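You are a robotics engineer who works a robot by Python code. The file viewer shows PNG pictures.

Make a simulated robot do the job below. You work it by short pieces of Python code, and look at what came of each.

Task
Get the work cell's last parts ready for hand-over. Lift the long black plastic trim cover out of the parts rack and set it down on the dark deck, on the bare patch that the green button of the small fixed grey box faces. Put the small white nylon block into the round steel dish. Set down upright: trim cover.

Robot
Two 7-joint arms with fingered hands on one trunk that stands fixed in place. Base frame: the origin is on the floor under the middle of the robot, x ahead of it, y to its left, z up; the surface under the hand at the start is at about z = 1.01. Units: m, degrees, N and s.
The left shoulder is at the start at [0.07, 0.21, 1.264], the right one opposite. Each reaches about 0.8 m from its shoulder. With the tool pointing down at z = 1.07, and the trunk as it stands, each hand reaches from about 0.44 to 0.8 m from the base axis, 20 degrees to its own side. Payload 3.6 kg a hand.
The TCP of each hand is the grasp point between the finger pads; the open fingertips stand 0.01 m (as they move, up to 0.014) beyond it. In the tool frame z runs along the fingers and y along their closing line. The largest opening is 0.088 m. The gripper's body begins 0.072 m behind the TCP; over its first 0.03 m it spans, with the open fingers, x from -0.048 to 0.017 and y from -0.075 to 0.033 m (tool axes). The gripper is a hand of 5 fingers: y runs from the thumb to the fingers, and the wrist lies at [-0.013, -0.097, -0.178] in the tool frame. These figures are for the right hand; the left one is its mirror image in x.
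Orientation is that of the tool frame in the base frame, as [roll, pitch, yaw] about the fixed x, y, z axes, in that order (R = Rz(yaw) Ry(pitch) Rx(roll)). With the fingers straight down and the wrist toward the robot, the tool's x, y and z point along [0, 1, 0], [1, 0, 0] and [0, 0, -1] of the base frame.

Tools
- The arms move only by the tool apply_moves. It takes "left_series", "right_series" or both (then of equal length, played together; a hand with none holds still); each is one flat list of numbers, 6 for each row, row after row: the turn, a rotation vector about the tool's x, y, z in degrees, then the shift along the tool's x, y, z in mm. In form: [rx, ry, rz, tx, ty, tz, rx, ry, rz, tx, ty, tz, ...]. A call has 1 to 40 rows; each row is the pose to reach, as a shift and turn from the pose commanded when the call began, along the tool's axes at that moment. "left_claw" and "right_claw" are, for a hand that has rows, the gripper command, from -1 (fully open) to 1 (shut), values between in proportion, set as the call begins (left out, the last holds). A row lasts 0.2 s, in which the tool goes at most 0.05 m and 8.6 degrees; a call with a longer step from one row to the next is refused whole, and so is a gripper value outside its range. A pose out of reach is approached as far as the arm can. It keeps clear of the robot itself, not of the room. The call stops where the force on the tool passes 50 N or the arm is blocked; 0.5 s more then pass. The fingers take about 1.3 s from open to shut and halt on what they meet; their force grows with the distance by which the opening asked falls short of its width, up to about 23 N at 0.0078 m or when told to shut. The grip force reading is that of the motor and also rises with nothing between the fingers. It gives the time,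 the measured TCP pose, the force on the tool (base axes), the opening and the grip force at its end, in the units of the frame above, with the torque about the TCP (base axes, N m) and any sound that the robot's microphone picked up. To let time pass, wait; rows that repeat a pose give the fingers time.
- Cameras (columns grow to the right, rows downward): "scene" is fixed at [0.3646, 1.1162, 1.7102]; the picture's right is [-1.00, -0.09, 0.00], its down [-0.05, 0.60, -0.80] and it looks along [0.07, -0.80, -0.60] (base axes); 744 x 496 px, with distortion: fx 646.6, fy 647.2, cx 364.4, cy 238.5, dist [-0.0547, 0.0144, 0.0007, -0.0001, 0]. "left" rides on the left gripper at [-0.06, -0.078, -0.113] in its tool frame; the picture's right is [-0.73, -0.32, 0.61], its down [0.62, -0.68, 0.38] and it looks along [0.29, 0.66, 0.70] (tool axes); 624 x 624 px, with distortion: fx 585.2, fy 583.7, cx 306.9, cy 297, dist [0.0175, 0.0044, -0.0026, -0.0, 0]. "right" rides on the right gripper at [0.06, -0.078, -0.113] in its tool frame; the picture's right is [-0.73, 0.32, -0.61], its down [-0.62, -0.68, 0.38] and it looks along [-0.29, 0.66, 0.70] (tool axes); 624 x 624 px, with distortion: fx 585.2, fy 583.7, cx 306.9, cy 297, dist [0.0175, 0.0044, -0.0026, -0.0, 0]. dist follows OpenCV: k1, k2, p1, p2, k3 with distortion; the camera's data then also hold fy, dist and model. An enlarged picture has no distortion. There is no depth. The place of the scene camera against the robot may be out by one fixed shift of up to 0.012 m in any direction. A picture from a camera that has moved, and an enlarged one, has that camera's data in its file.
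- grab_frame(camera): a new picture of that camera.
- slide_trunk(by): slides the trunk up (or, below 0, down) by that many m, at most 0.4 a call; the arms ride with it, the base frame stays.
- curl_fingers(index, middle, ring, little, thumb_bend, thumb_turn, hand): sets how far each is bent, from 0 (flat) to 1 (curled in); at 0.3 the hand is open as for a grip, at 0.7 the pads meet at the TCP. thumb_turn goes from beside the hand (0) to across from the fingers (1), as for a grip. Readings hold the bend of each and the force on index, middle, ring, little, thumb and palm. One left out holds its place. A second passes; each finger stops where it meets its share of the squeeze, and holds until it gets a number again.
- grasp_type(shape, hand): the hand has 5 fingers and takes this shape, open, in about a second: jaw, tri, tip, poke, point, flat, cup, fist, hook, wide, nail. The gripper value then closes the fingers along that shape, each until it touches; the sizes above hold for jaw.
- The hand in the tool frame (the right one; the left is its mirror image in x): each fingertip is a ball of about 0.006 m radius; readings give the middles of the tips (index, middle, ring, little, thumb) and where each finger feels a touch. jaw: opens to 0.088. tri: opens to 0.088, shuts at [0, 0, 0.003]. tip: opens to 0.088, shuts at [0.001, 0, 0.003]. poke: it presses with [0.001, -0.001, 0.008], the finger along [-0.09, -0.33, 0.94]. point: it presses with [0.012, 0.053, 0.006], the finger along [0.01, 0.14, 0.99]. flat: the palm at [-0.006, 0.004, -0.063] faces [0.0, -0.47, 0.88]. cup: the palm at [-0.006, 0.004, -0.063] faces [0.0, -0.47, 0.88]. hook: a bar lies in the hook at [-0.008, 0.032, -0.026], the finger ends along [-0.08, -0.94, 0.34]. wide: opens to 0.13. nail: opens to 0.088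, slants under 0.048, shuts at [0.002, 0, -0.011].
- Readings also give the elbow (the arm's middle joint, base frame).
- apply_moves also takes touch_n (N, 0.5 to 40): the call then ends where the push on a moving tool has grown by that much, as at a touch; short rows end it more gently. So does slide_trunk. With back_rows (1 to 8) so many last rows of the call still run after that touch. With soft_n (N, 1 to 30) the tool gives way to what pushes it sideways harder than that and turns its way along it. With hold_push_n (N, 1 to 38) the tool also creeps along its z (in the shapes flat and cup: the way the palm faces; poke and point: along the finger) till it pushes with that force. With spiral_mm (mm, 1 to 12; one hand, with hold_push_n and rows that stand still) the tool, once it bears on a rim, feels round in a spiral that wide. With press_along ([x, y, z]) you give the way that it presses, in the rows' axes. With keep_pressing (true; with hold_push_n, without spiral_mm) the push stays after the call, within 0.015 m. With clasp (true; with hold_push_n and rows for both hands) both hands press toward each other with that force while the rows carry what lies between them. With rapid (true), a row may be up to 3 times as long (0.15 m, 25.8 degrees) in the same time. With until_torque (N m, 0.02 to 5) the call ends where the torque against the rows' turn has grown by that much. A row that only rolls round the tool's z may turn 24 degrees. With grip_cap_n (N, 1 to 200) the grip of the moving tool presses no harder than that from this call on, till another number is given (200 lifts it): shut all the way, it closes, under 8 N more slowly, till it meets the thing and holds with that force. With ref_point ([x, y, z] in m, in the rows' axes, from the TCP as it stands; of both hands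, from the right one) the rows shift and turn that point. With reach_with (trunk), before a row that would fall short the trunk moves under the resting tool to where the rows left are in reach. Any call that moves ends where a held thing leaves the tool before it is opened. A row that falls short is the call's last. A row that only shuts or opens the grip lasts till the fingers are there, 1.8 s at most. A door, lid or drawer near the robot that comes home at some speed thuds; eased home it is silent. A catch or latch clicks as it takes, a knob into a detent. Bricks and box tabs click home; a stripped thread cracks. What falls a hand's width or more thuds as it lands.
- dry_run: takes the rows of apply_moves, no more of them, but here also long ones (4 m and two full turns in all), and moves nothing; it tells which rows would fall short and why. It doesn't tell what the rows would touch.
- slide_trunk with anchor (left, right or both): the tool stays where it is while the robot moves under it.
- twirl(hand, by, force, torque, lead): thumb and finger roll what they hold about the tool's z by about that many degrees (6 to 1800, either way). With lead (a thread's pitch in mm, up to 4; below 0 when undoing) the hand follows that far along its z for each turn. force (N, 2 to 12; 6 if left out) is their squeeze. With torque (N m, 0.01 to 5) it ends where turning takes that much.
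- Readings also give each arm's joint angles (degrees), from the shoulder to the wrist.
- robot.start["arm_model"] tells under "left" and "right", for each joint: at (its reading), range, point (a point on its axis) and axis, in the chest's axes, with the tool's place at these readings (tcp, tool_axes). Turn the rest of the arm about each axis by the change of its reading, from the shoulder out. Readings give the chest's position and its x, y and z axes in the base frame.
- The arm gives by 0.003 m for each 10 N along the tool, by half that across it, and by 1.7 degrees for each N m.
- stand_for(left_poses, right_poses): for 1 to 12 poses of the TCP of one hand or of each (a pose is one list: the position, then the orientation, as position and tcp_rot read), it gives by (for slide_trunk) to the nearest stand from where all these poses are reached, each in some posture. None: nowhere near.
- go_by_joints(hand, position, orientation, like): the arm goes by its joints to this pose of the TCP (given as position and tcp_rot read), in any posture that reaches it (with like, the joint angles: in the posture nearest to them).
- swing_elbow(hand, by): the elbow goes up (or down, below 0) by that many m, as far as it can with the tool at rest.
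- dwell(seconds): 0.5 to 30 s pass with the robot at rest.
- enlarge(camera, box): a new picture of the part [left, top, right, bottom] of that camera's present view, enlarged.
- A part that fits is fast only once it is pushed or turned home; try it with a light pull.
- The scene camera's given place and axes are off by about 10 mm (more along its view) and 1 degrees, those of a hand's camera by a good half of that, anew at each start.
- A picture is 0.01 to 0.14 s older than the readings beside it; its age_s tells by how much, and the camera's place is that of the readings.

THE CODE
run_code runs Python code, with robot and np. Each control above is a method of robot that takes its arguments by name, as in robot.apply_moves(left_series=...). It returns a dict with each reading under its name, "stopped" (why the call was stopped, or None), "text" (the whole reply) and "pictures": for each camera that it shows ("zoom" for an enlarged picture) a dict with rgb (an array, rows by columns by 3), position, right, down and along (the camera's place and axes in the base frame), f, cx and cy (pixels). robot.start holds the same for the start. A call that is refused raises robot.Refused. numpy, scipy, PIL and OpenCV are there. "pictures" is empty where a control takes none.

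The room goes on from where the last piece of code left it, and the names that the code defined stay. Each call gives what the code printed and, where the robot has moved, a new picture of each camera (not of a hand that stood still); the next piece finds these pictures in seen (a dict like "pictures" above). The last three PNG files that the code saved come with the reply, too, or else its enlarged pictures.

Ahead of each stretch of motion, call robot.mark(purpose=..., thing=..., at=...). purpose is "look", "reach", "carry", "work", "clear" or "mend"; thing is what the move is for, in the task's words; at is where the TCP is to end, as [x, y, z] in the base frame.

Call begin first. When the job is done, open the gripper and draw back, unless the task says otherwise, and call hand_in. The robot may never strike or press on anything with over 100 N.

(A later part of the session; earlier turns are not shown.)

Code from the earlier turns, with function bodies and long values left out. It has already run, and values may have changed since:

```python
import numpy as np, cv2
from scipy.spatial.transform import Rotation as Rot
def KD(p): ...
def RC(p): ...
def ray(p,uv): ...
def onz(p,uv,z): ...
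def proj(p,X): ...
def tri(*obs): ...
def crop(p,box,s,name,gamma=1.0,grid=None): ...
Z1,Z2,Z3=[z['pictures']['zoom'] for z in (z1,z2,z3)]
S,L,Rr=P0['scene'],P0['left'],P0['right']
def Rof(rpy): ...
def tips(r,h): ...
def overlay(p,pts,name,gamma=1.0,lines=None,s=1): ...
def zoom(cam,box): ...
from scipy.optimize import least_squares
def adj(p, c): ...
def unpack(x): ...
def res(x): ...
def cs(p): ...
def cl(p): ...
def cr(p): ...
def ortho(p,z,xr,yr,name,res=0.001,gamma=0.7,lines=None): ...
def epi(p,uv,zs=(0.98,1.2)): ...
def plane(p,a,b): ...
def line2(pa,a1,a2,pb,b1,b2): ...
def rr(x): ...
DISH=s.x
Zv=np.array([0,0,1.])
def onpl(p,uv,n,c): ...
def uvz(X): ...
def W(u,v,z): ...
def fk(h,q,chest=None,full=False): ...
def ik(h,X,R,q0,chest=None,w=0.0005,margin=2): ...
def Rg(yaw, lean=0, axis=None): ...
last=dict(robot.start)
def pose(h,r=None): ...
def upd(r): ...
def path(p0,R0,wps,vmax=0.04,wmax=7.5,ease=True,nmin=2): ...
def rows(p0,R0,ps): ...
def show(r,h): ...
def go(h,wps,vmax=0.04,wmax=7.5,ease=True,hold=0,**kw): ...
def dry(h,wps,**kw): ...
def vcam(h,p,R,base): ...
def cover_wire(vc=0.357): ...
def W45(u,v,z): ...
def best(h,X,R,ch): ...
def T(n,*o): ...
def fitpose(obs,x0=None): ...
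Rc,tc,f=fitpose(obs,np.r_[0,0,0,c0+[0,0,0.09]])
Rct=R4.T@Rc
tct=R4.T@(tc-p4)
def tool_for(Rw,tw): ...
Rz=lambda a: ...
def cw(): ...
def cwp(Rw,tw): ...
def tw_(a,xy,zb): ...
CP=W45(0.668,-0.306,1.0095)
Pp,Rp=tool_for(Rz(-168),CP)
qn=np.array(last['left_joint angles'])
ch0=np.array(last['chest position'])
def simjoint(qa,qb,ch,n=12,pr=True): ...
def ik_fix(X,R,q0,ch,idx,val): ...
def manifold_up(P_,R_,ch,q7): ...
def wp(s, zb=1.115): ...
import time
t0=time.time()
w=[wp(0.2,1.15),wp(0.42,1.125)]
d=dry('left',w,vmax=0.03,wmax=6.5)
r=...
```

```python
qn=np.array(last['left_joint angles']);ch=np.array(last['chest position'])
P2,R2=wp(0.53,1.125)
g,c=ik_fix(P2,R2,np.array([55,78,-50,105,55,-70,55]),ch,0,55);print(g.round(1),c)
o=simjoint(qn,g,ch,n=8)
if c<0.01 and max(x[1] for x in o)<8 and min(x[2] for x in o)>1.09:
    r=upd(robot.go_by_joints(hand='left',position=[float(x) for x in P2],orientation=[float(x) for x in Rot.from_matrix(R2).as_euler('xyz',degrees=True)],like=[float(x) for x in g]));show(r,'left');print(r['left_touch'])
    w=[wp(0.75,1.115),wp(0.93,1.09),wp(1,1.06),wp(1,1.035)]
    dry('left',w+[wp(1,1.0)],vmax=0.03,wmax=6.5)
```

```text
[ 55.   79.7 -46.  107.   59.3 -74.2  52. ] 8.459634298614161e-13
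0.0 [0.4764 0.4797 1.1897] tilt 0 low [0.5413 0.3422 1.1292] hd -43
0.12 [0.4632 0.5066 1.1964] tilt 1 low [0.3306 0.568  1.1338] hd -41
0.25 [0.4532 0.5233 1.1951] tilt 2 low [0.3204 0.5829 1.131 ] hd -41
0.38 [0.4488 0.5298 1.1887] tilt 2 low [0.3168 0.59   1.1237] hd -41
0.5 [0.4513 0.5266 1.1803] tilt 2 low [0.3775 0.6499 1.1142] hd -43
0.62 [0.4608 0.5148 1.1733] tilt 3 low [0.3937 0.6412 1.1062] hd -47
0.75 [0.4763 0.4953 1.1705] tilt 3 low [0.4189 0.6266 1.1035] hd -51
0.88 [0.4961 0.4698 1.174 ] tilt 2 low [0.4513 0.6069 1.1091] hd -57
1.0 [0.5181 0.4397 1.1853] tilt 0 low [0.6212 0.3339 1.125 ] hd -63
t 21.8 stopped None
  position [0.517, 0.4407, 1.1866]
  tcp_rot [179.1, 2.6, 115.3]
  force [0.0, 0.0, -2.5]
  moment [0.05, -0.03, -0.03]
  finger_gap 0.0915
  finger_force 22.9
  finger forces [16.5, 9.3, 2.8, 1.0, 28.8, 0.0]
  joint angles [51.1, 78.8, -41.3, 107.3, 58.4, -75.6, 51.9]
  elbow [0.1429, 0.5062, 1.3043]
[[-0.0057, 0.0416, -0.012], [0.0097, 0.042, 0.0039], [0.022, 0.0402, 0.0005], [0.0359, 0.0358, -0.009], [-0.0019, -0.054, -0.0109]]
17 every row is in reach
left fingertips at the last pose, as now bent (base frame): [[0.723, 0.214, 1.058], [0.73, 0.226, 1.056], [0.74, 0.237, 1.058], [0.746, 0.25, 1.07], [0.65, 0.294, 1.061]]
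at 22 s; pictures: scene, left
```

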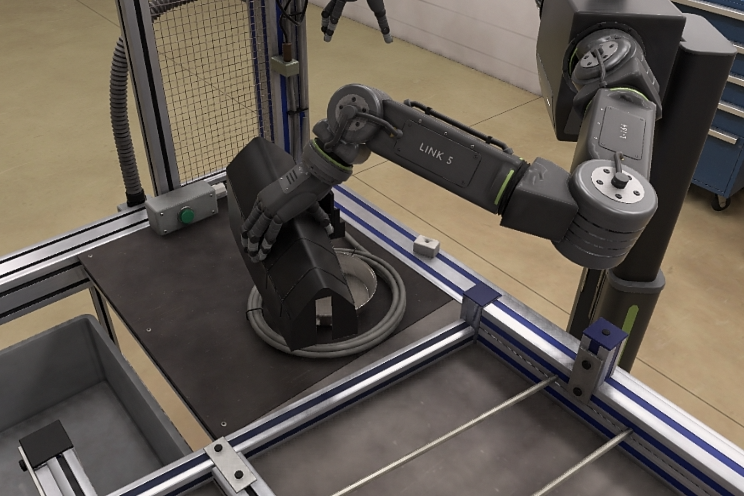

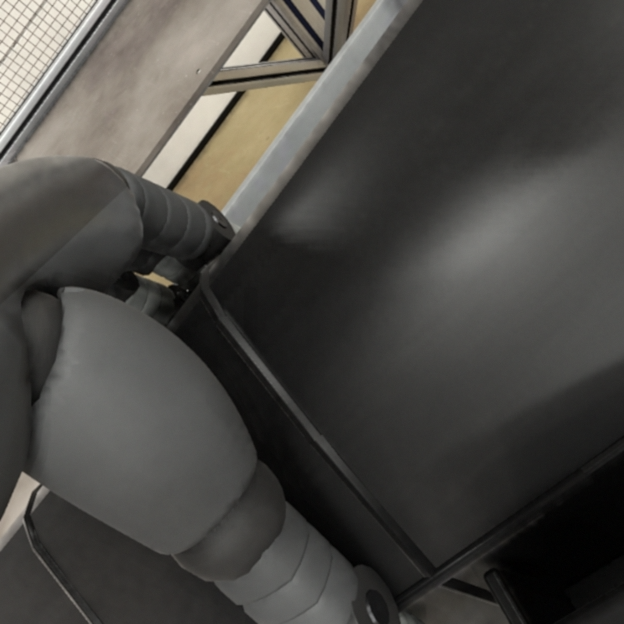

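```python
r=go('left',[wp(0.75,1.115),wp(0.93,1.09),wp(1,1.06),wp(1,1.035)],vmax=0.028,wmax=6.5);print(r['left_touch'])
p5,R5=pose('left')
zo=zoom('scene',[130,130,370,330])
overlay(cs(zo),None,'a.png',0.55,cwp(R5@Rct,p5+R5@tct));overlay(cs(zo),None,'b.png',0.55)
```

```text
t 25.6 stopped None
  position [0.6914, 0.2528, 1.1001]
  tcp_rot [178.8, 2.3, 44.0]
  force [0.4, 3.1, 12.6]
  moment [0.1, 0.12, 0.04]
  finger_gap 0.0588
  finger_force 4.5
  finger forces [4.7, 2.2, 0.0, 0.1, 9.8, 0.0]
  joint angles [71.7, 28.1, -50.1, 39.9, 83.5, -69.2, -44.7]
  elbow [0.3406, 0.332, 1.2625]
[[-0.0058, 0.0278, 0.0085], [0.0043, 0.0259, 0.0097], None, None, [0.0018, -0.0376, 0.0063]]
at 26 s; pictures: scene, left, a.png, b.png
```

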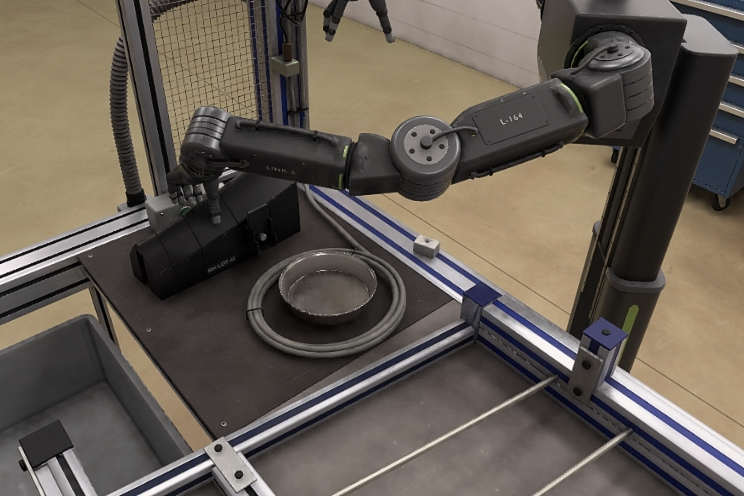

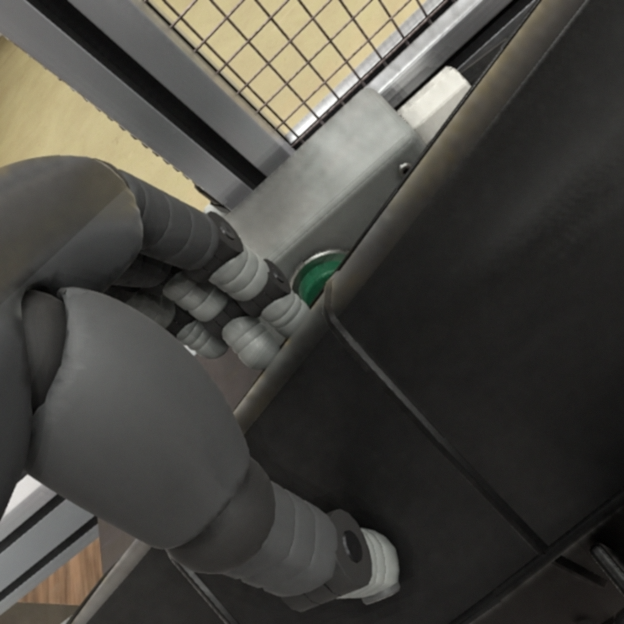

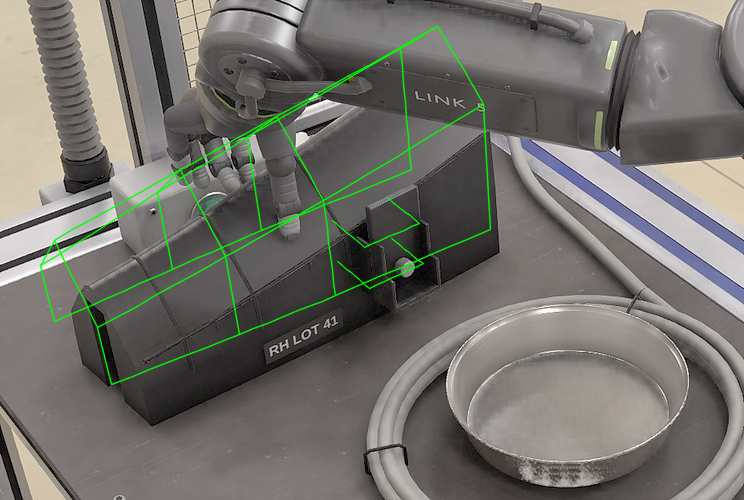

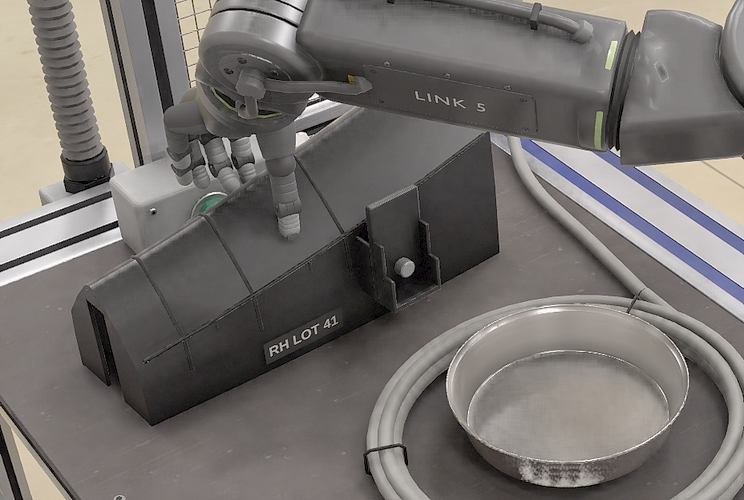

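```python
print(r['text'])
L6=seen['left']
obs=[('fb',cs(zo),(499,252),2),('fs',cs(zo),(490,132),2),('tf',cs(zo),(414,187),2),('tn',cs(zo),(367,206),2),('a1',cs(zo),(297,159),3),('a3',cs(zo),(135,257),3),('m1',cs(zo),(344,236),3),
     ('a1',cl(L6),(329,318),8),('m1',cl(L6),(545,551),8),('p1',cl(L6),(330,280),10),('g',cl(L6),(596,548),8)]
x0=np.r_[Rot.from_matrix(Rz(-168)).as_rotvec(),CP]
Rc6,tc6,f=fitpose(obs,x0);print(f.round(1))
def uv45(X): return np.array([(X[0]+X[1])/2**.5,(X[1]-X[0])/2**.5,X[2]])
print('pose',Rot.from_matrix(Rc6).as_euler('xyz',degrees=True),tc6,uv45(tc6))
print('bottom corners',[uv45(onz(cs(zo),q,1.0095)) for q in [(499,252),(151,426),(80,364),(280,366)]])
overlay(cs(zo),None,'a.png',0.55,cwp(Rc6,tc6))
ortho(cs(S),1.0095,(0.35,0.95),(-0.05,0.6),'b.png',res=0.0007,lines=cwp(Rc6,tc6))
```

```text
clock: 25.6
left_position: [0.6914, 0.2528, 1.1001]
left_tcp_rot: [178.8, 2.3, 44.0]
left_force: [0.4, 3.1, 12.6]
left_moment: [0.1, 0.12, 0.04]
left_finger_gap: 0.0588
left_finger_force: 4.5
left_shape: wide
left_bend: [0.49, 0.51, 0.38, 0.45, 0.37, 1.0]
left_finger forces: [4.7, 2.2, 0.0, 0.1, 9.8, 0.0]
left_fingertips: [[-0.0053, 0.0277, 0.004], [0.0094, 0.0279, 0.0033], [0.0228, 0.0414, 0.0008], [0.0361, 0.0348, -0.0096], [0.0017, -0.0411, 0.0028]]
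left_touch: [[-0.0058, 0.0278, 0.0085], [0.0043, 0.0259, 0.0097], -, -, [0.0018, -0.0376, 0.0063]]
left_joint angles: [71.7, 28.1, -50.1, 39.9, 83.5, -69.2, -44.7]
left_elbow: [0.3406, 0.332, 1.2625]
right_position: [0.4545, 0.074, 1.3351]
right_tcp_rot: [-180.0, 0.1, 90.1]
right_force: [-0.8, -0.1, -0.3]
right_moment: [-0.02, 0.0, 0.03]
right_finger_gap: 0.0875
right_finger_force: 0.0
right_shape: jaw
right_bend: [0.3, 0.3, 0.3, 0.3, 0.3, 0.97]
right_finger forces: [0.1, 0.0, 0.0, 0.0, 0.0, 0.1]
right_fingertips: [[0.0059, 0.0488, 0.002], [-0.009, 0.0499, 0.0033], [-0.0233, 0.05, -0.0011], [-0.0365, 0.0477, -0.0162], [0.0002, -0.0502, 0.001]]
right_joint angles: [130.6, 8.8, -99.1, 99.0, 92.2, -81.0, 89.7]
right_elbow: [0.3064, -0.2277, 1.5324]
left joints allow a turn about the tool's z of: [10.0, -120.0]
trunk travel left (down, up): [-0.87, 0.07]
chest position: [0.0009, 0.0012, 1.3337]
chest axes: [[1.0, 0.0004, -0.0002], [-0.0004, 1.0, -0.0011], [0.0002, 0.0011, 1.0]]
[-0.1  0.4 -0.5 -0.5 -0.1 -0.8  0.1  1.5 -1.2 -1.1  0.9 -0.6 -0.4 -0.8  1.1  0.7  0.3  0.2  1.2 -0.4 -0.5  0.2]
pose [   0.1552   -0.0962 -163.3113] [0.6813 0.2504 1.0063] [ 0.6588 -0.3047  1.0063]
bottom corners [array([ 0.5143, -0.263 ,  1.0095]), array([ 0.7949, -0.2483,  1.0095]), array([ 0.8041, -0.3339,  1.0095]), array([ 0.7023, -0.2492,  1.0095])]
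at 26 s; pictures: a.png, b.png
```

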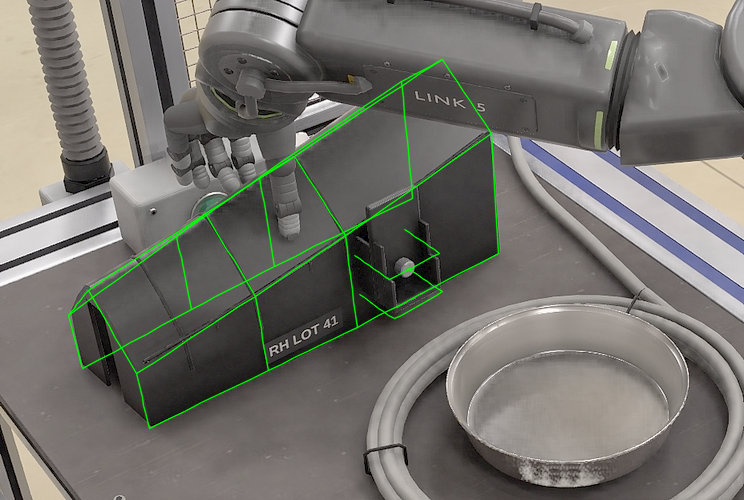

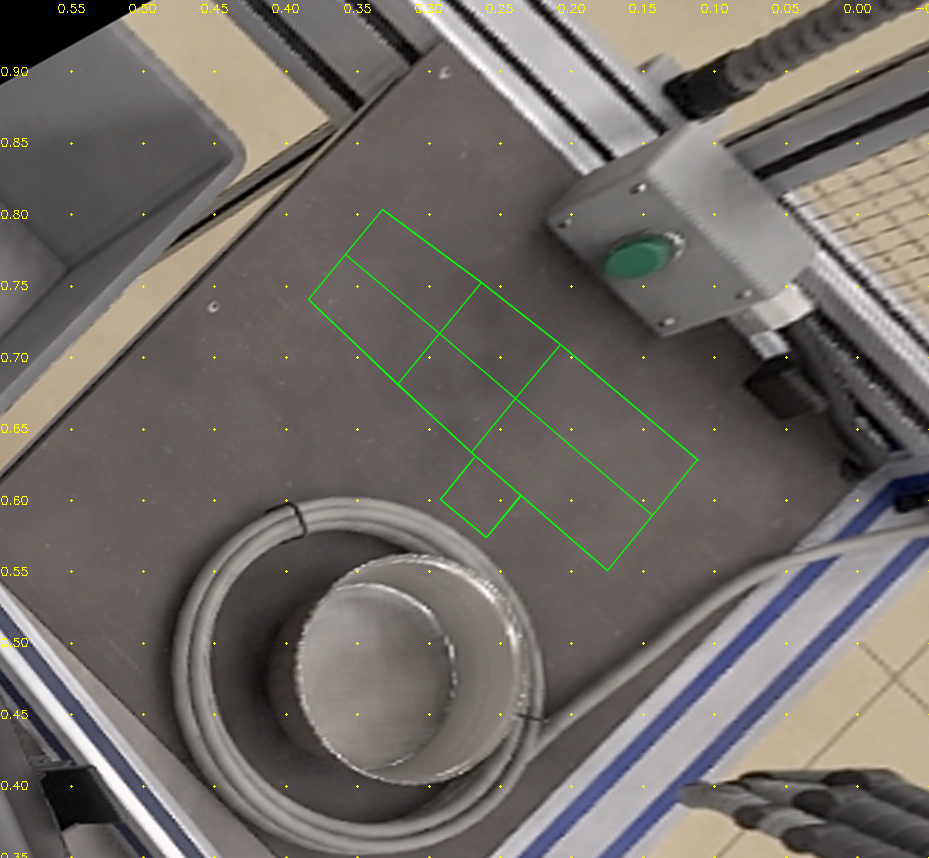

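```python
B=np.array([0.321,0.211,1.022]);ch=np.array(last['chest position']);qn=np.array(last['left_joint angles'])
for dz in (0,0.065):
  for yaw in (65.7,-24.3,155.7):
    o=[]
    for z in (1.022,1.10):
        rs=[ik('left',np.array([B[0],B[1],z]),Rof([180,0,yaw]),np.array(s,float),ch+[0,0,dz]) for s in ([50,70,-50,130,60,-60,0],[80,60,-80,130,60,-50,0],[30,80,-40,120,60,-50,yaw-90])]
        rs.sort(key=lambda r:round(r[1]*1000+r[2],1));q,e,a=rs[0];o.append((q.round(0).tolist(),round(float(e),3),round(float(a),1),fk('left',q,ch+[0,0,dz],True)[2][3].round(2)))
    print(dz,yaw,o)
p,R=pose('left');RB=Rof([180,0,65.7])
wB=[(p+[0,0,0.06],R),(np.array([0.63,0.275,1.195]),Rof([180,0,50])),(np.array([0.47,0.27,1.18]),Rof([180,0,60])),(np.array([0.345,0.22,1.12]),RB),(np.array([0.321,0.211,1.085]),RB)]
dry('left',wB+[(B,RB)]);
```

```text
0 65.7 [([13.0, 81.0, -48.0, 142.0, 33.0, -48.0, 47.0], 0.019, 3.9, array([0.1 , 0.51, 1.27])), ([24.0, 84.0, -37.0, 142.0, 66.0, -56.0, 33.0], 0.035, 9.4, array([0.11, 0.51, 1.3 ]))]
0 -24.3 [([34.0, 69.0, -53.0, 122.0, 102.0, -73.0, -74.0], 0.0, 0.0, array([0.16, 0.49, 1.24])), ([42.0, 72.0, -48.0, 127.0, 111.0, -79.0, -67.0], 0.0, 0.0, array([0.16, 0.49, 1.26]))]
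0 155.7 [([113.0, 29.0, -145.0, 138.0, 68.0, -79.0, 170.0], 0.012, 7.1, array([0.33, 0.35, 1.42])), ([128.0, 24.0, -143.0, 142.0, 84.0, -79.0, 170.0], 0.013, 4.1, array([0.31, 0.32, 1.49]))]
0.065 65.7 [([10.0, 75.0, -57.0, 139.0, 12.0, -48.0, 56.0], 0.0, 0.0, array([0.1, 0.5, 1.3])), ([15.0, 82.0, -46.0, 142.0, 39.0, -48.0, 44.0], 0.023, 5.1, array([0.1 , 0.51, 1.34]))]
0.065 -24.3 [([29.0, 65.0, -57.0, 115.0, 97.0, -68.0, -80.0], 0.0, 0.0, array([0.16, 0.48, 1.27])), ([35.0, 70.0, -52.0, 123.0, 103.0, -74.0, -73.0], 0.0, 0.0, array([0.16, 0.49, 1.31]))]
0.065 155.7 [([99.0, 30.0, -145.0, 130.0, 58.0, -79.0, 170.0], 0.014, 8.3, array([0.34, 0.35, 1.42])), ([116.0, 29.0, -145.0, 140.0, 70.0, -79.0, 170.0], 0.011, 6.5, array([0.33, 0.34, 1.5 ]))]
16 left hand would fall short: row 12, 13, 14, 15, 16 (row 12: joint 4 at its end (1 is at the shoulder); short by 0.031 m and 1.0 degrees; the last pose is in reach with the trunk moved by 0.05 m; with reach_with the robot looks for a place from which the rows are in reach)
left fingertips at the last pose, as now bent (base frame): [[0.345, 0.196, 1.012], [0.35, 0.209, 1.013], [0.369, 0.216, 1.015], [0.369, 0.23, 1.026], [0.286, 0.231, 1.013]]
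at 26 s; pictures: scene
```

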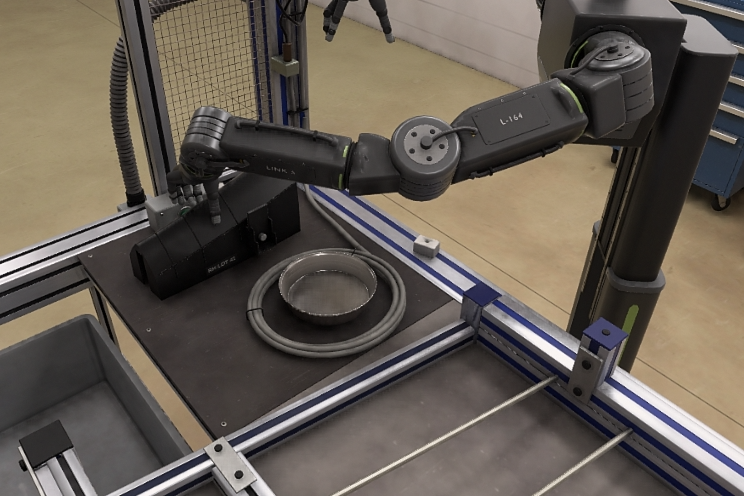

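```python
U45=np.array([1,1,0])/2**.5
zp=zoom('scene',[440,260,660,440]);overlay(zp,None,'a.png',0.7)
RB=Rof([180,0,-24.3])
wB=[(p+[0,0,0.06],R),(np.array([0.63,0.275,1.195]),Rof([180,0,32])),(np.array([0.47,0.27,1.175]),Rof([180,0,5])),(np.array([0.35,0.225,1.11]),Rof([180,0,-20])),(np.array([0.321,0.211,1.075]),RB)]
dry('left',wB+[(B,RB)]);
for q1 in (20,35,50,70,90):
    q,c=ik_fix(B,RB,np.array([q1,69,-20-q1,122,102,-73,-74.]),ch,0,q1);print(q.round(0),round(c,3),fk('left',q,ch,True)[2][3:6].round(3).tolist())
```

```text
16 every row is in reach
left fingertips at the last pose, as now bent (base frame): [[0.306, 0.188, 1.012], [0.319, 0.183, 1.013], [0.326, 0.165, 1.015], [0.34, 0.165, 1.026], [0.341, 0.248, 1.013]]
[ 20.  64. -36. 122.  98. -80. -73.] 0.012 [[0.143, 0.478, 1.202], [0.228, 0.432, 1.192], [0.371, 0.295, 1.2]]
[ 35.  70. -54. 122. 102. -72. -74.] 0.0 [[0.157, 0.489, 1.238], [0.239, 0.439, 1.218], [0.372, 0.294, 1.2]]
[ 50.  72. -72. 122. 106. -66. -76.] 0.0 [[0.167, 0.493, 1.263], [0.246, 0.442, 1.236], [0.372, 0.294, 1.2]]
[ 70.  73. -94. 122. 110. -60. -78.] 0.0 [[0.179, 0.494, 1.291], [0.255, 0.443, 1.256], [0.372, 0.294, 1.2]]
[  90.   71. -117.  122.  115.  -54.  -81.] 0.0 [[0.193, 0.491, 1.32], [0.264, 0.441, 1.277], [0.372, 0.294, 1.2]]
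at 26 s; pictures: scene, a.png
```

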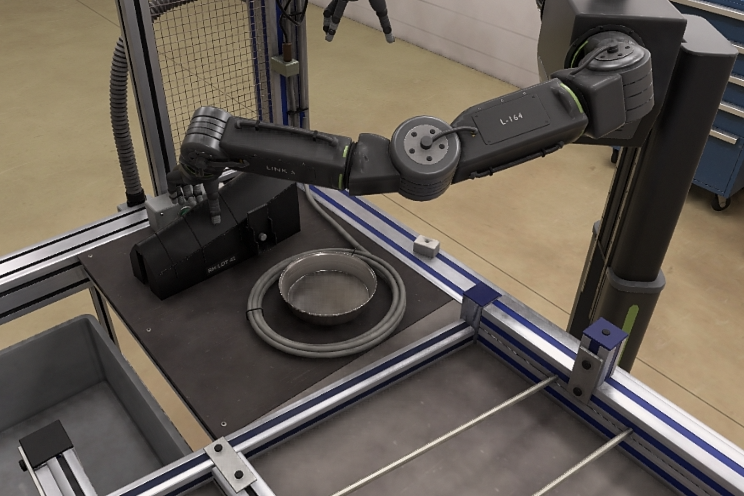

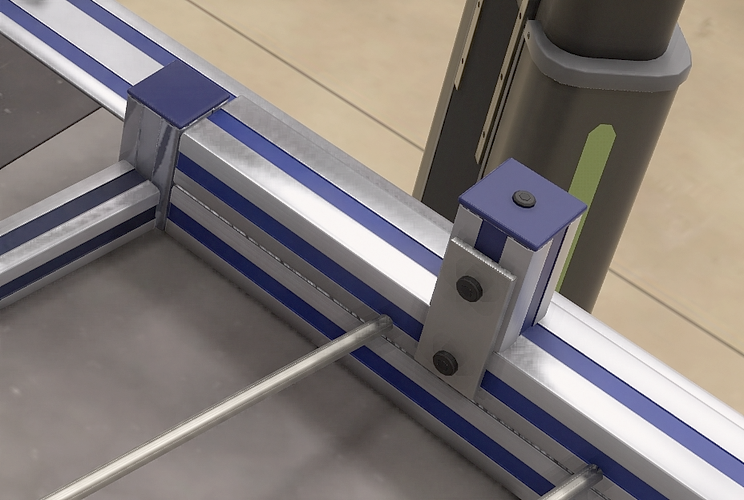

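```python
a=onz(cs(zp),(165,231),1.007);b=onz(cs(zp),(520,497),1.007);d=(b-a)/np.linalg.norm(b-a);n=np.cross(d,Zv)
print(a,b,'post2',onpl(cs(zp),(534,249),n,n@a),'post1',onpl(cs(zp),(180,128),n,n@a))
p,R=pose('left')
robot.mark(purpose='clear',thing='long black plastic trim cover',at=[0.63,0.275,1.195])
r=upd(robot.grasp_type(shape='jaw',hand='left'));show(r,'left');print([t.round(3) for t in tips(r,'left')])
```

```text
[0.2435 0.4277 1.007 ] [0.0867 0.582  1.007 ] post2 [0.1094 0.5597 1.1474] post1 [0.2446 0.4266 1.0816]
t 26.5 stopped None
  position [0.6935, 0.2522, 1.0938]
  tcp_rot [179.1, 2.4, 43.9]
  force [0.0, -0.2, 0.7]
  moment [0.05, 0.02, -0.01]
  finger_gap 0.0859
  finger_force 0.1
  finger forces [0.0, 0.1, 0.1, 0.0, 1.6, 0.0]
  joint angles [71.3, 28.0, -50.2, 40.0, 83.5, -69.0, -44.8]
  elbow [0.3414, 0.3352, 1.2583]
[array([0.721, 0.216, 1.092]), array([0.733, 0.224, 1.09 ]), array([0.745, 0.232, 1.092]), array([0.751, 0.244, 1.108]), array([0.658, 0.289, 1.092])]
at 27 s; pictures: scene, right, left
```

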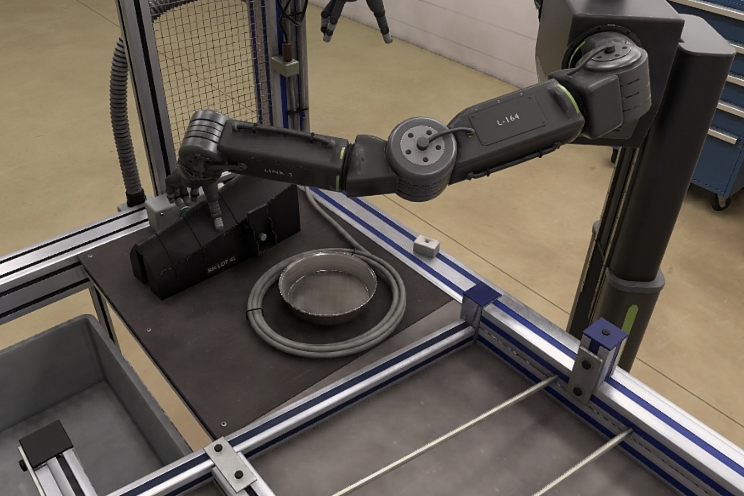

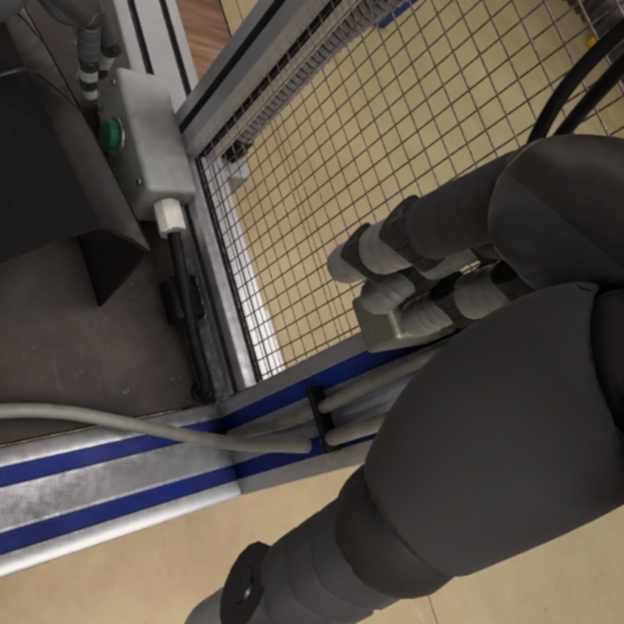

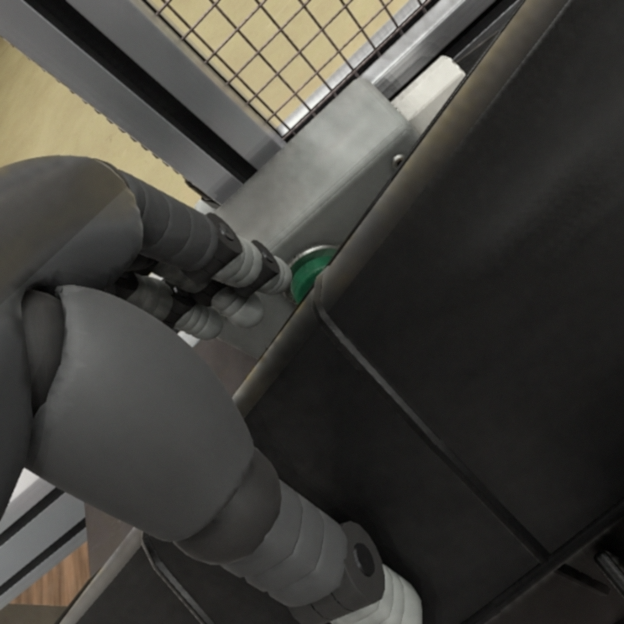

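```python
p,R=pose('left')
r=go('left',[(p+[0,0,0.06],R),(np.array([0.655,0.268,1.19]),Rof([180,0,36]))],vmax=0.035)
robot.mark(purpose='reach',thing='small white nylon block',at=[float(x) for x in B])
w=[(np.array([0.48,0.27,1.178]),Rof([180,0,6])),(np.array([0.35,0.225,1.11]),Rof([180,0,-20])),(np.array([0.321,0.211,1.072]),RB)]
d=dry('left',w)
if 'every row is in reach' in d['text']:
    r=go('left',w,left_claw=-0.25);print(r['left_fingertips'])
```

```text
t 28.5 stopped None
  position [0.6542, 0.2671, 1.1901]
  tcp_rot [179.5, -0.2, 36.0]
  force [0.8, 0.2, -1.3]
  moment [-0.01, 0.03, 0.0]
  finger_gap 0.0849
  finger_force 0.1
  finger forces [0.0, 0.0, 0.0, 0.0, 0.0, 0.1]
  joint angles [79.3, 40.4, -59.7, 58.2, 94.3, -76.0, -40.9]
  elbow [0.3164, 0.3883, 1.304]
12 every row is in reach
left fingertips at the last pose, as now bent (base frame): [[0.297, 0.173, 1.07], [0.308, 0.164, 1.07], [0.32, 0.158, 1.072], [0.333, 0.154, 1.089], [0.341, 0.259, 1.072]]
t 31.3 stopped None
  position [0.32, 0.2128, 1.0733]
  tcp_rot [-180.0, 0.2, -24.3]
  force [0.8, -0.2, -0.1]
  moment [-0.01, 0.01, 0.04]
  finger_gap 0.0564
  finger_force 0.0
  finger forces [0.0, 0.0, 0.0, 0.0, 0.1, 0.1]
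  joint angles [69.0, 75.8, -83.3, 126.5, 113.1, -67.8, -72.5]
  elbow [0.1667, 0.4988, 1.2957]
[[-0.0051, 0.0331, 0.0033], [0.0087, 0.0336, 0.0028], [0.0225, 0.0342, 0.0011], [0.0354, 0.0322, -0.0103], [-0.0003, -0.0336, 0.0027]]
at 31 s; pictures: scene, left
```

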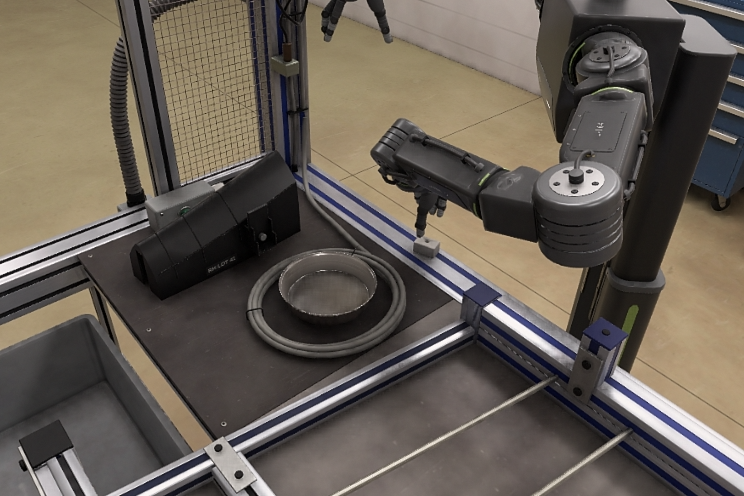

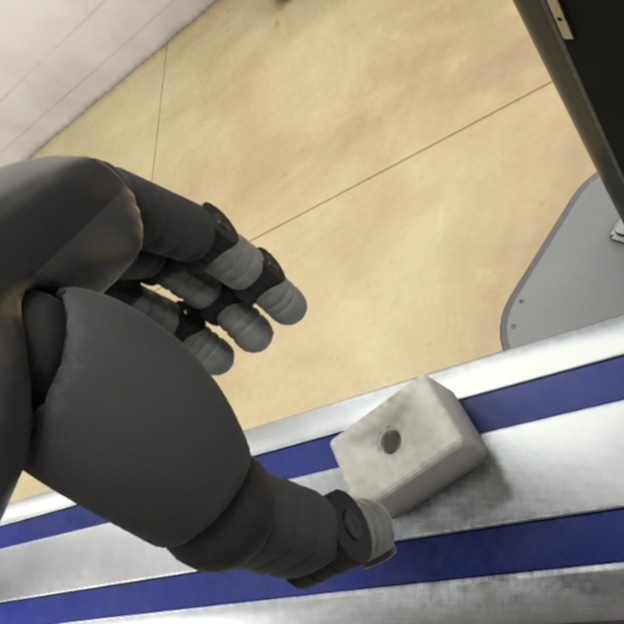

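```python
L7=seen['left'];zq=zoom('left',[310,350,510,550]);overlay(zq,None,'a.png',1.0)
for n,a,b in (('hole',(352,227),(390,441)),('c1',(436,229),(425,376)),('c2',(397,275),(462,443)),('c3',(307,185),(331,442)),('bot',(392,333),(488,454))):
    print(n,tri((cs(Z2),a),(cl(L7),b)))
for z in (1.022,1.026,1.03):
    c=[onz(cl(L7),q,z) for q in ((390,441),(425,376),(462,443),(331,442))];print(z,c[0],'long',np.linalg.norm(c[1]-c[3]).round(4),'short',np.linalg.norm(c[1]-c[2]).round(4),np.degrees(np.arctan2(*(c[3]-c[1])[[1,0]])).round(1))
```

```text
hole (array([0.3208, 0.2117, 1.0295]), [0.0003, 0.0003])
c1 (array([0.2979, 0.2105, 1.0299]), [0.0001, 0.0001])
c2 (array([0.3086, 0.2315, 1.0291]), [0.0, 0.0])
c3 (array([0.3335, 0.192 , 1.0283]), [0.0005, 0.0005])
bot (array([0.3082, 0.2299, 1.0076]), [0.0, 0.0])
1.022 [0.3216 0.2072 1.022 ] long 0.0404 short 0.0251 -25.9
1.026 [0.3211 0.2097 1.026 ] long 0.0395 short 0.0245 -25.9
1.03 [0.3205 0.2121 1.03  ] long 0.0385 short 0.0239 -25.9
at 31 s; pictures: a.png
```

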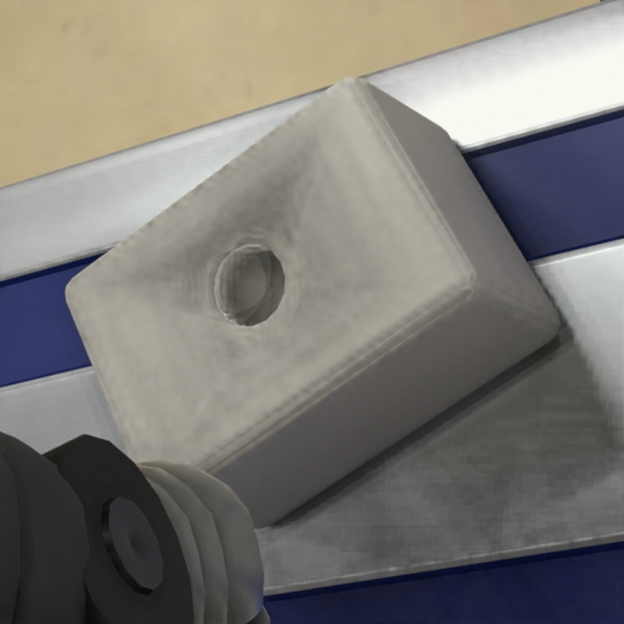

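```python
RB=Rof([180,0,-25.3]);B=np.array([0.3208,0.2117,1.0215])+RB[:,0]*0.004
robot.mark(purpose='reach',thing='small white nylon block',at=[float(x) for x in B])
r=go('left',[(B+[0,0,0.025],RB),(B,RB)],vmax=0.012,touch_n=5)
if r['stopped'] is None:
    r=upd(robot.apply_moves(left_series=[0]*6*2,left_claw=1,grip_cap_n=14));show(r,'left');print(r.get('left_touch'),r['left_fingertips'])
```

```text
t 34.1 stopped None
  position [0.3251, 0.2094, 1.022]
  tcp_rot [180.0, -0.1, -25.3]
  force [0.5, 0.0, -0.4]
  moment [-0.02, -0.01, -0.01]
  finger_gap 0.0564
  finger_force 0.1
  finger forces [0.0, 0.0, 0.0, 0.0, 0.0, 0.1]
  joint angles [64.0, 72.1, -87.7, 121.7, 108.2, -62.4, -77.4]
  elbow [0.1783, 0.495, 1.2839]
t 36.4 stopped None
  position [0.3254, 0.2094, 1.0221]
  tcp_rot [180.0, 0.0, -25.3]
  force [-1.4, -0.1, -0.2]
  moment [0.03, 0.0, 0.01]
  finger_gap 0.0168
  finger_force 14.5
  finger forces [9.2, 4.8, 0.0, 0.0, 13.9, 0.0]
  joint angles [64.0, 72.0, -87.6, 121.6, 108.3, -62.5, -77.4]
  elbow [0.1821, 0.4906, 1.2826]
[[-0.0055, 0.0107, 0.004], [0.0092, 0.0112, 0.0026], None, None, [-0.0002, -0.0153, 0.0035]] [[-0.0054, 0.0146, 0.004], [0.0083, 0.0146, 0.0031], [0.0232, 0.0073, -0.0007], [0.0362, 0.0086, -0.0109], [-0.0001, -0.0195, 0.0034]]
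at 36 s; pictures: scene, left
```

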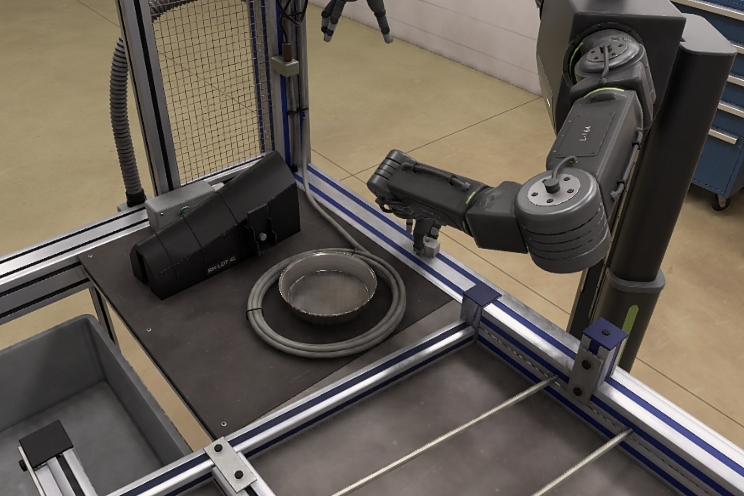

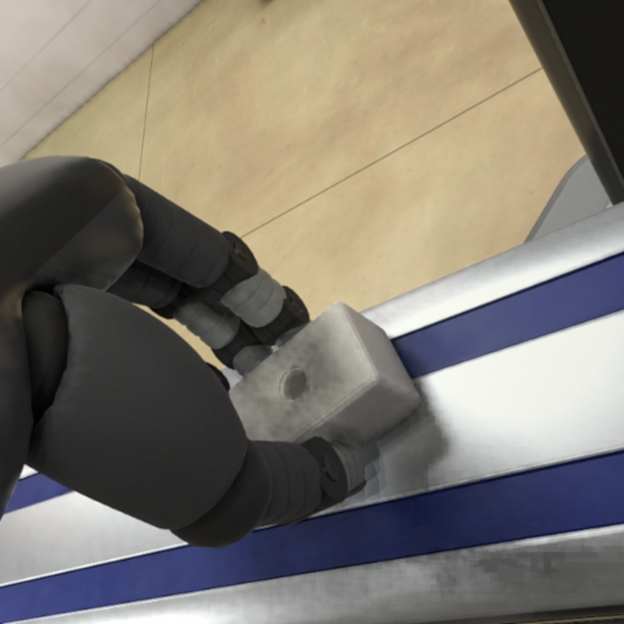

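```python
RD=Rof([180,0,15]);D=np.array([DISH[0],DISH[1],1.027])-RD[:,0]*0.003
p,R=pose('left')
w=[(p+[0,0,0.04],R),(np.array([0.365,0.255,1.10]),Rof([180,0,-12])),(np.array([0.445,0.335,1.10]),Rof([180,0,10])),(D+[0,0,0.045],RD),(D+[0,0,0.014],RD)]
d=dry('left',w+[(D,RD)],vmax=0.03)
if 'every row is in reach' in d['text']:
    robot.mark(purpose='carry',thing='small white nylon block',at=[float(x) for x in D])
    r=go('left',w,vmax=0.03);print(r.get('left_touch'))
```

```text
13 every row is in reach
left fingertips at the last pose, as now bent (base frame): [[0.47, 0.347, 1.022], [0.484, 0.349, 1.023], [0.496, 0.361, 1.026], [0.509, 0.362, 1.036], [0.467, 0.38, 1.023]]
t 39.6 stopped None
  position [0.4718, 0.3598, 1.0402]
  tcp_rot [-179.9, -0.1, 15.1]
  force [0.4, 0.2, 0.0]
  moment [-0.01, -0.01, -0.02]
  finger_gap 0.0164
  finger_force 13.4
  finger forces [9.1, 4.7, 0.0, 0.0, 13.8, 0.1]
  joint angles [66.8, 73.8, -81.9, 87.8, 120.6, -60.9, -74.8]
  elbow [0.1775, 0.4955, 1.2944]
[[-0.0058, 0.0113, 0.0036], [0.0092, 0.0111, 0.003], None, None, [-0.0019, -0.014, 0.0027]]
at 40 s; pictures: scene, left
```

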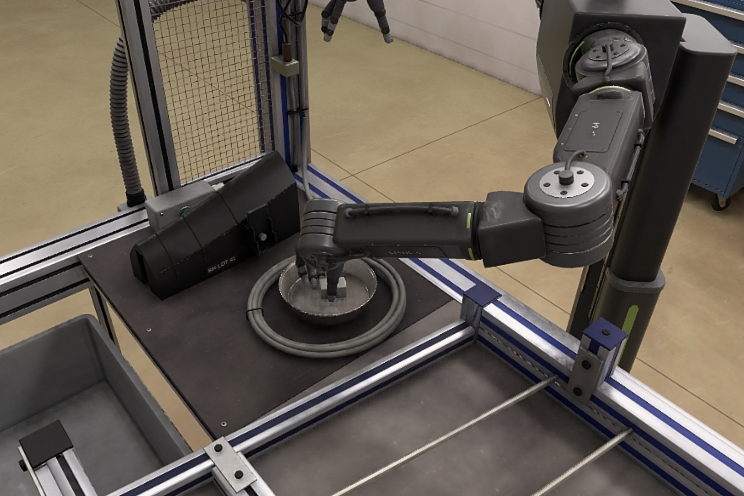

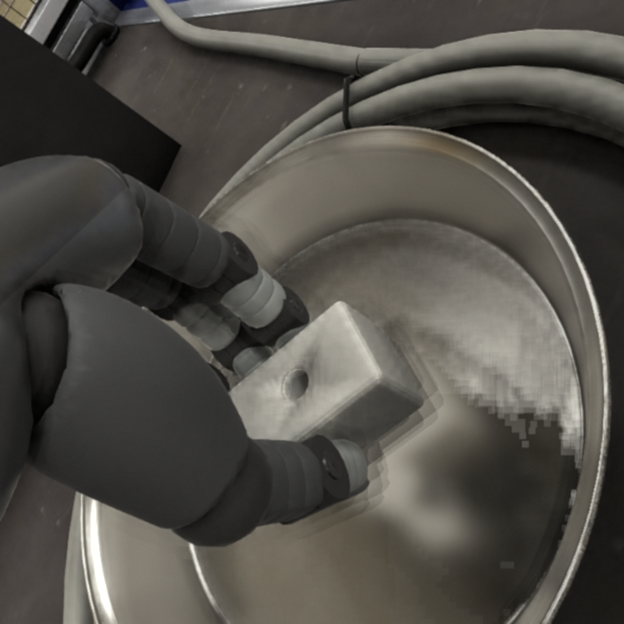

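```python
p,R=pose('left')
ps=[(p-[0,0,dz],R) for dz in (0.004,0.007,0.009,0.011,0.0125,0.014,0.0155,0.017,0.0185,0.02)]
r=upd(robot.apply_moves(left_series=rows(p,R,ps),touch_n=2.5));show(r,'left');print(r.get('left_touch'))
```

```text
t 40.9 stopped stopped in row 4 (left hand): the force on the tool changed by as much as was asked; the commanded pose now lies on the row's line, as far along as the tool got
  position [0.4713, 0.3616, 1.0348]
  tcp_rot [-179.9, -0.1, 15.0]
  force [-0.2, -0.4, 1.1]
  moment [0.0, -0.04, 0.01]
  finger_gap 0.0164
  finger_force 13.7
  finger forces [9.3, 4.9, 0.0, 0.1, 14.3, 0.0]
  joint angles [66.1, 73.4, -81.7, 87.3, 120.7, -60.5, -75.4]
  elbow [0.1799, 0.4926, 1.2917]
[[-0.0059, 0.011, 0.0036], [0.0083, 0.0105, 0.0035], None, None, [-0.0012, -0.0152, 0.0022]]
at 41 s; pictures: scene, left
```

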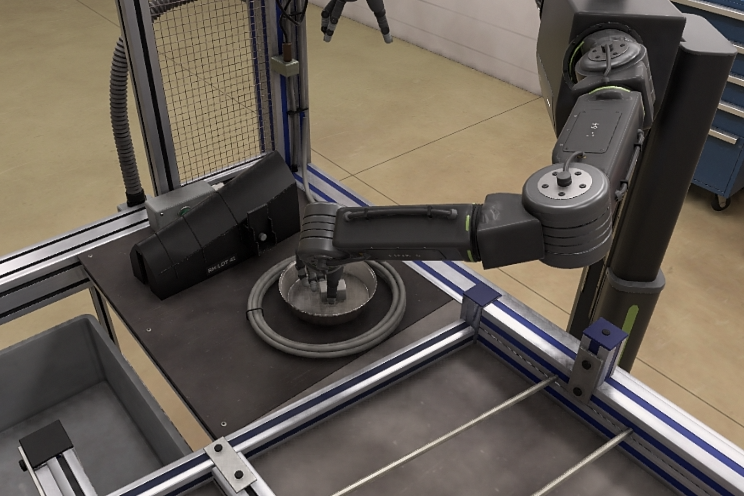

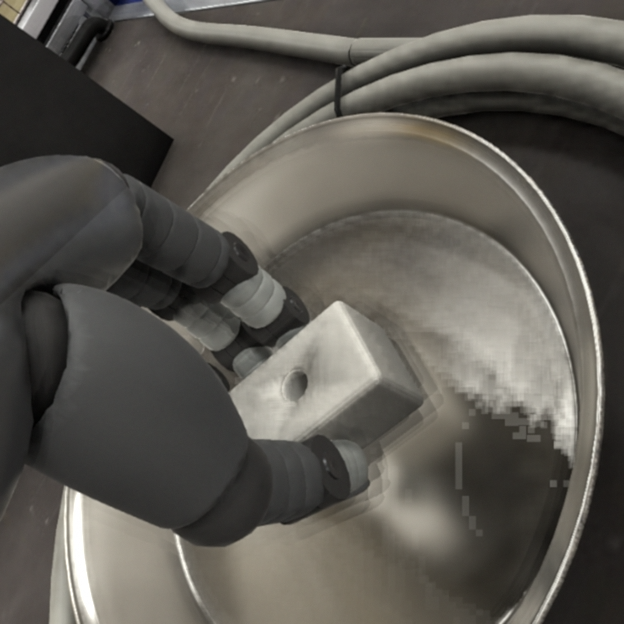

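```python
L8=seen['left']
flS=[(287.7,296),(300,278),(322,270),(345,272),(362,283),(368,293)]
flL=[(484,245),(497,205),(530,172),(590,149),(493,288),(525,314)]
fl8=[(400,210),(300,238),(500,240),(560,330),(577,420),(176,540)]
def rr(x):
    r=[]
    for p,ps in ((cs(S),flS),(cl(L),flL),(cl(L8),fl8)):
        for q in ps: r.append(np.linalg.norm(onz(p,q,x[2])[:2]-x[:2])-x[3])
    return r
s=least_squares(rr,[0.475,0.36,1.015,0.06]);print(s.x,np.round(s.fun,4))
r=upd(robot.dwell(seconds=0.5));print(r['left_force'],r.get('left_mean force'),r['left_position'])
```

```text
[0.4749 0.3618 1.0246 0.0627] [-0.0005 -0.0015 -0.0006 -0.0003 -0.001   0.0012 -0.0006  0.001   0.001   0.0006  0.0003  0.0002  0.0003  0.001   0.0009 -0.0006 -0.0009 -0.0004]
[0.4, 0.3, 1.1] [-0.36, 0.0, 1.35] [0.4712, 0.3615, 1.0348]
at 41 s; pictures: scene
```

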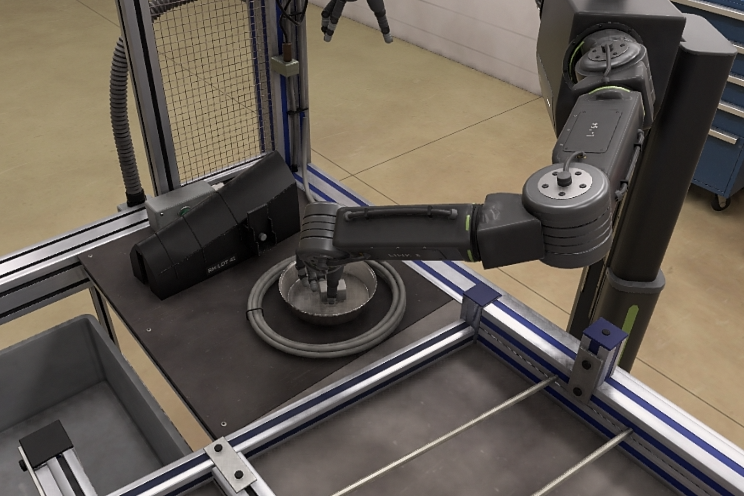

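```python
END=np.array([0.42,0.45,1.22])
robot.mark(purpose='clear',thing='small white nylon block',at=[float(x) for x in END])
r=upd(robot.apply_moves(left_series=[0]*6*2,left_claw=-0.2));print(r['left_finger_gap'],r['left_finger forces'])
p,R=pose('left')
w=[(p+[0,0,0.07],R),(END,Rof([180,0,40]))]
d=dry('left',w,vmax=0.035)
if r['left_finger_gap']>0.04 and 'every row is in reach' in d['text']:
    r=go('left',w,vmax=0.035,left_claw=-1)
    zr_=zoom('scene',[110,130,420,370]);overlay(zr_,None,'a.png',0.6)
```

```text
0.0542 [0.0, 0.0, 0.0, 0.0, 0.1, 0.0]
9 every row is in reach
left fingertips at the last pose, as now bent (base frame): [[0.438, 0.422, 1.217], [0.448, 0.431, 1.218], [0.459, 0.44, 1.221], [0.47, 0.447, 1.231], [0.4, 0.476, 1.218]]
t 45.4 stopped None
  position [0.4217, 0.4506, 1.2205]
  tcp_rot [179.7, 0.3, 39.8]
  force [0.1, -0.9, 0.3]
  moment [0.03, 0.0, 0.0]
  finger_gap 0.083
  finger_force 0.1
  finger forces [0.0, 0.1, 0.0, 0.0, 0.0, 0.0]
  joint angles [79.0, 93.6, -68.2, 96.6, 119.2, -75.0, -47.9]
  elbow [0.0819, 0.5185, 1.3463]
at 45 s; pictures: scene, left, a.png
```

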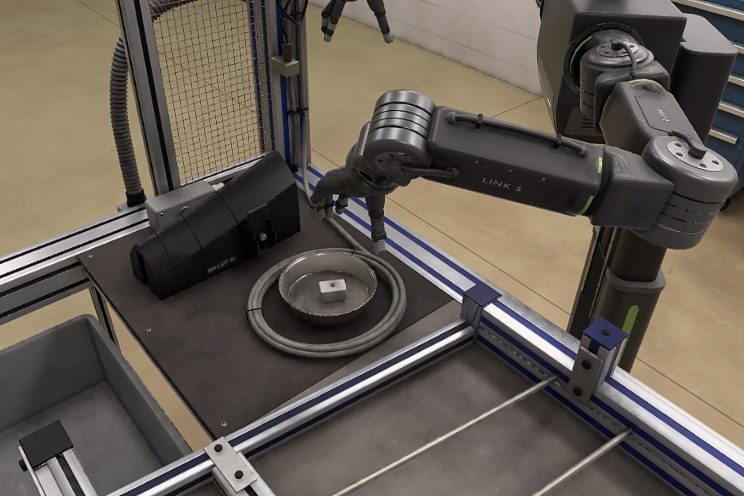

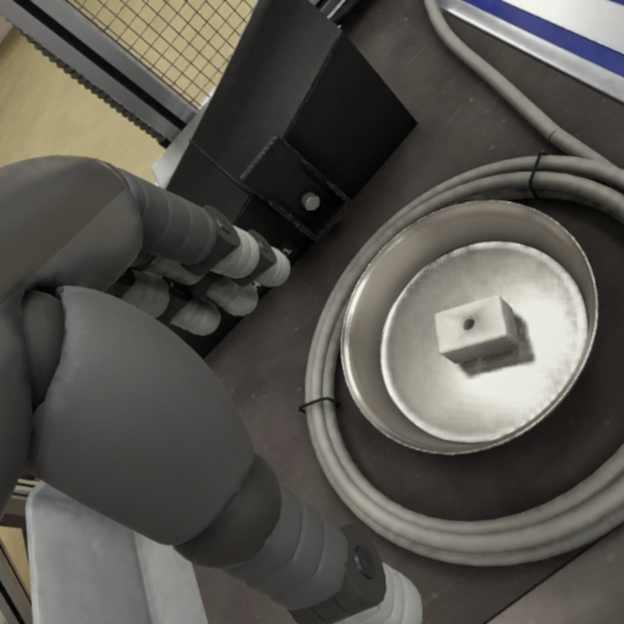

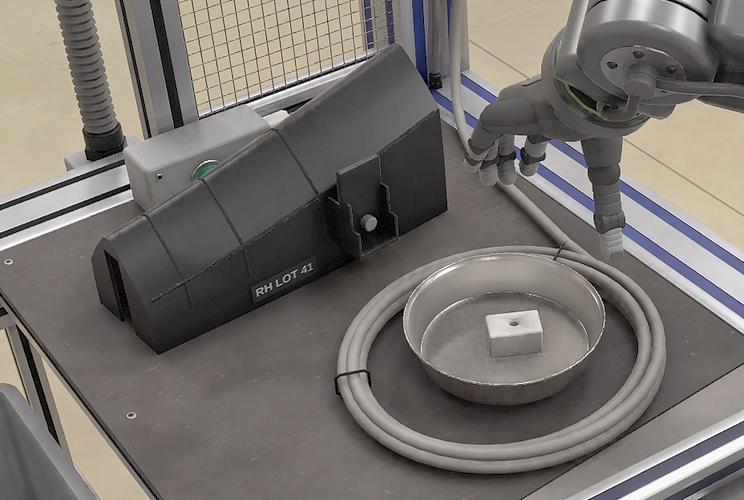

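Request:
hand_in()

```text
Handed in.
```

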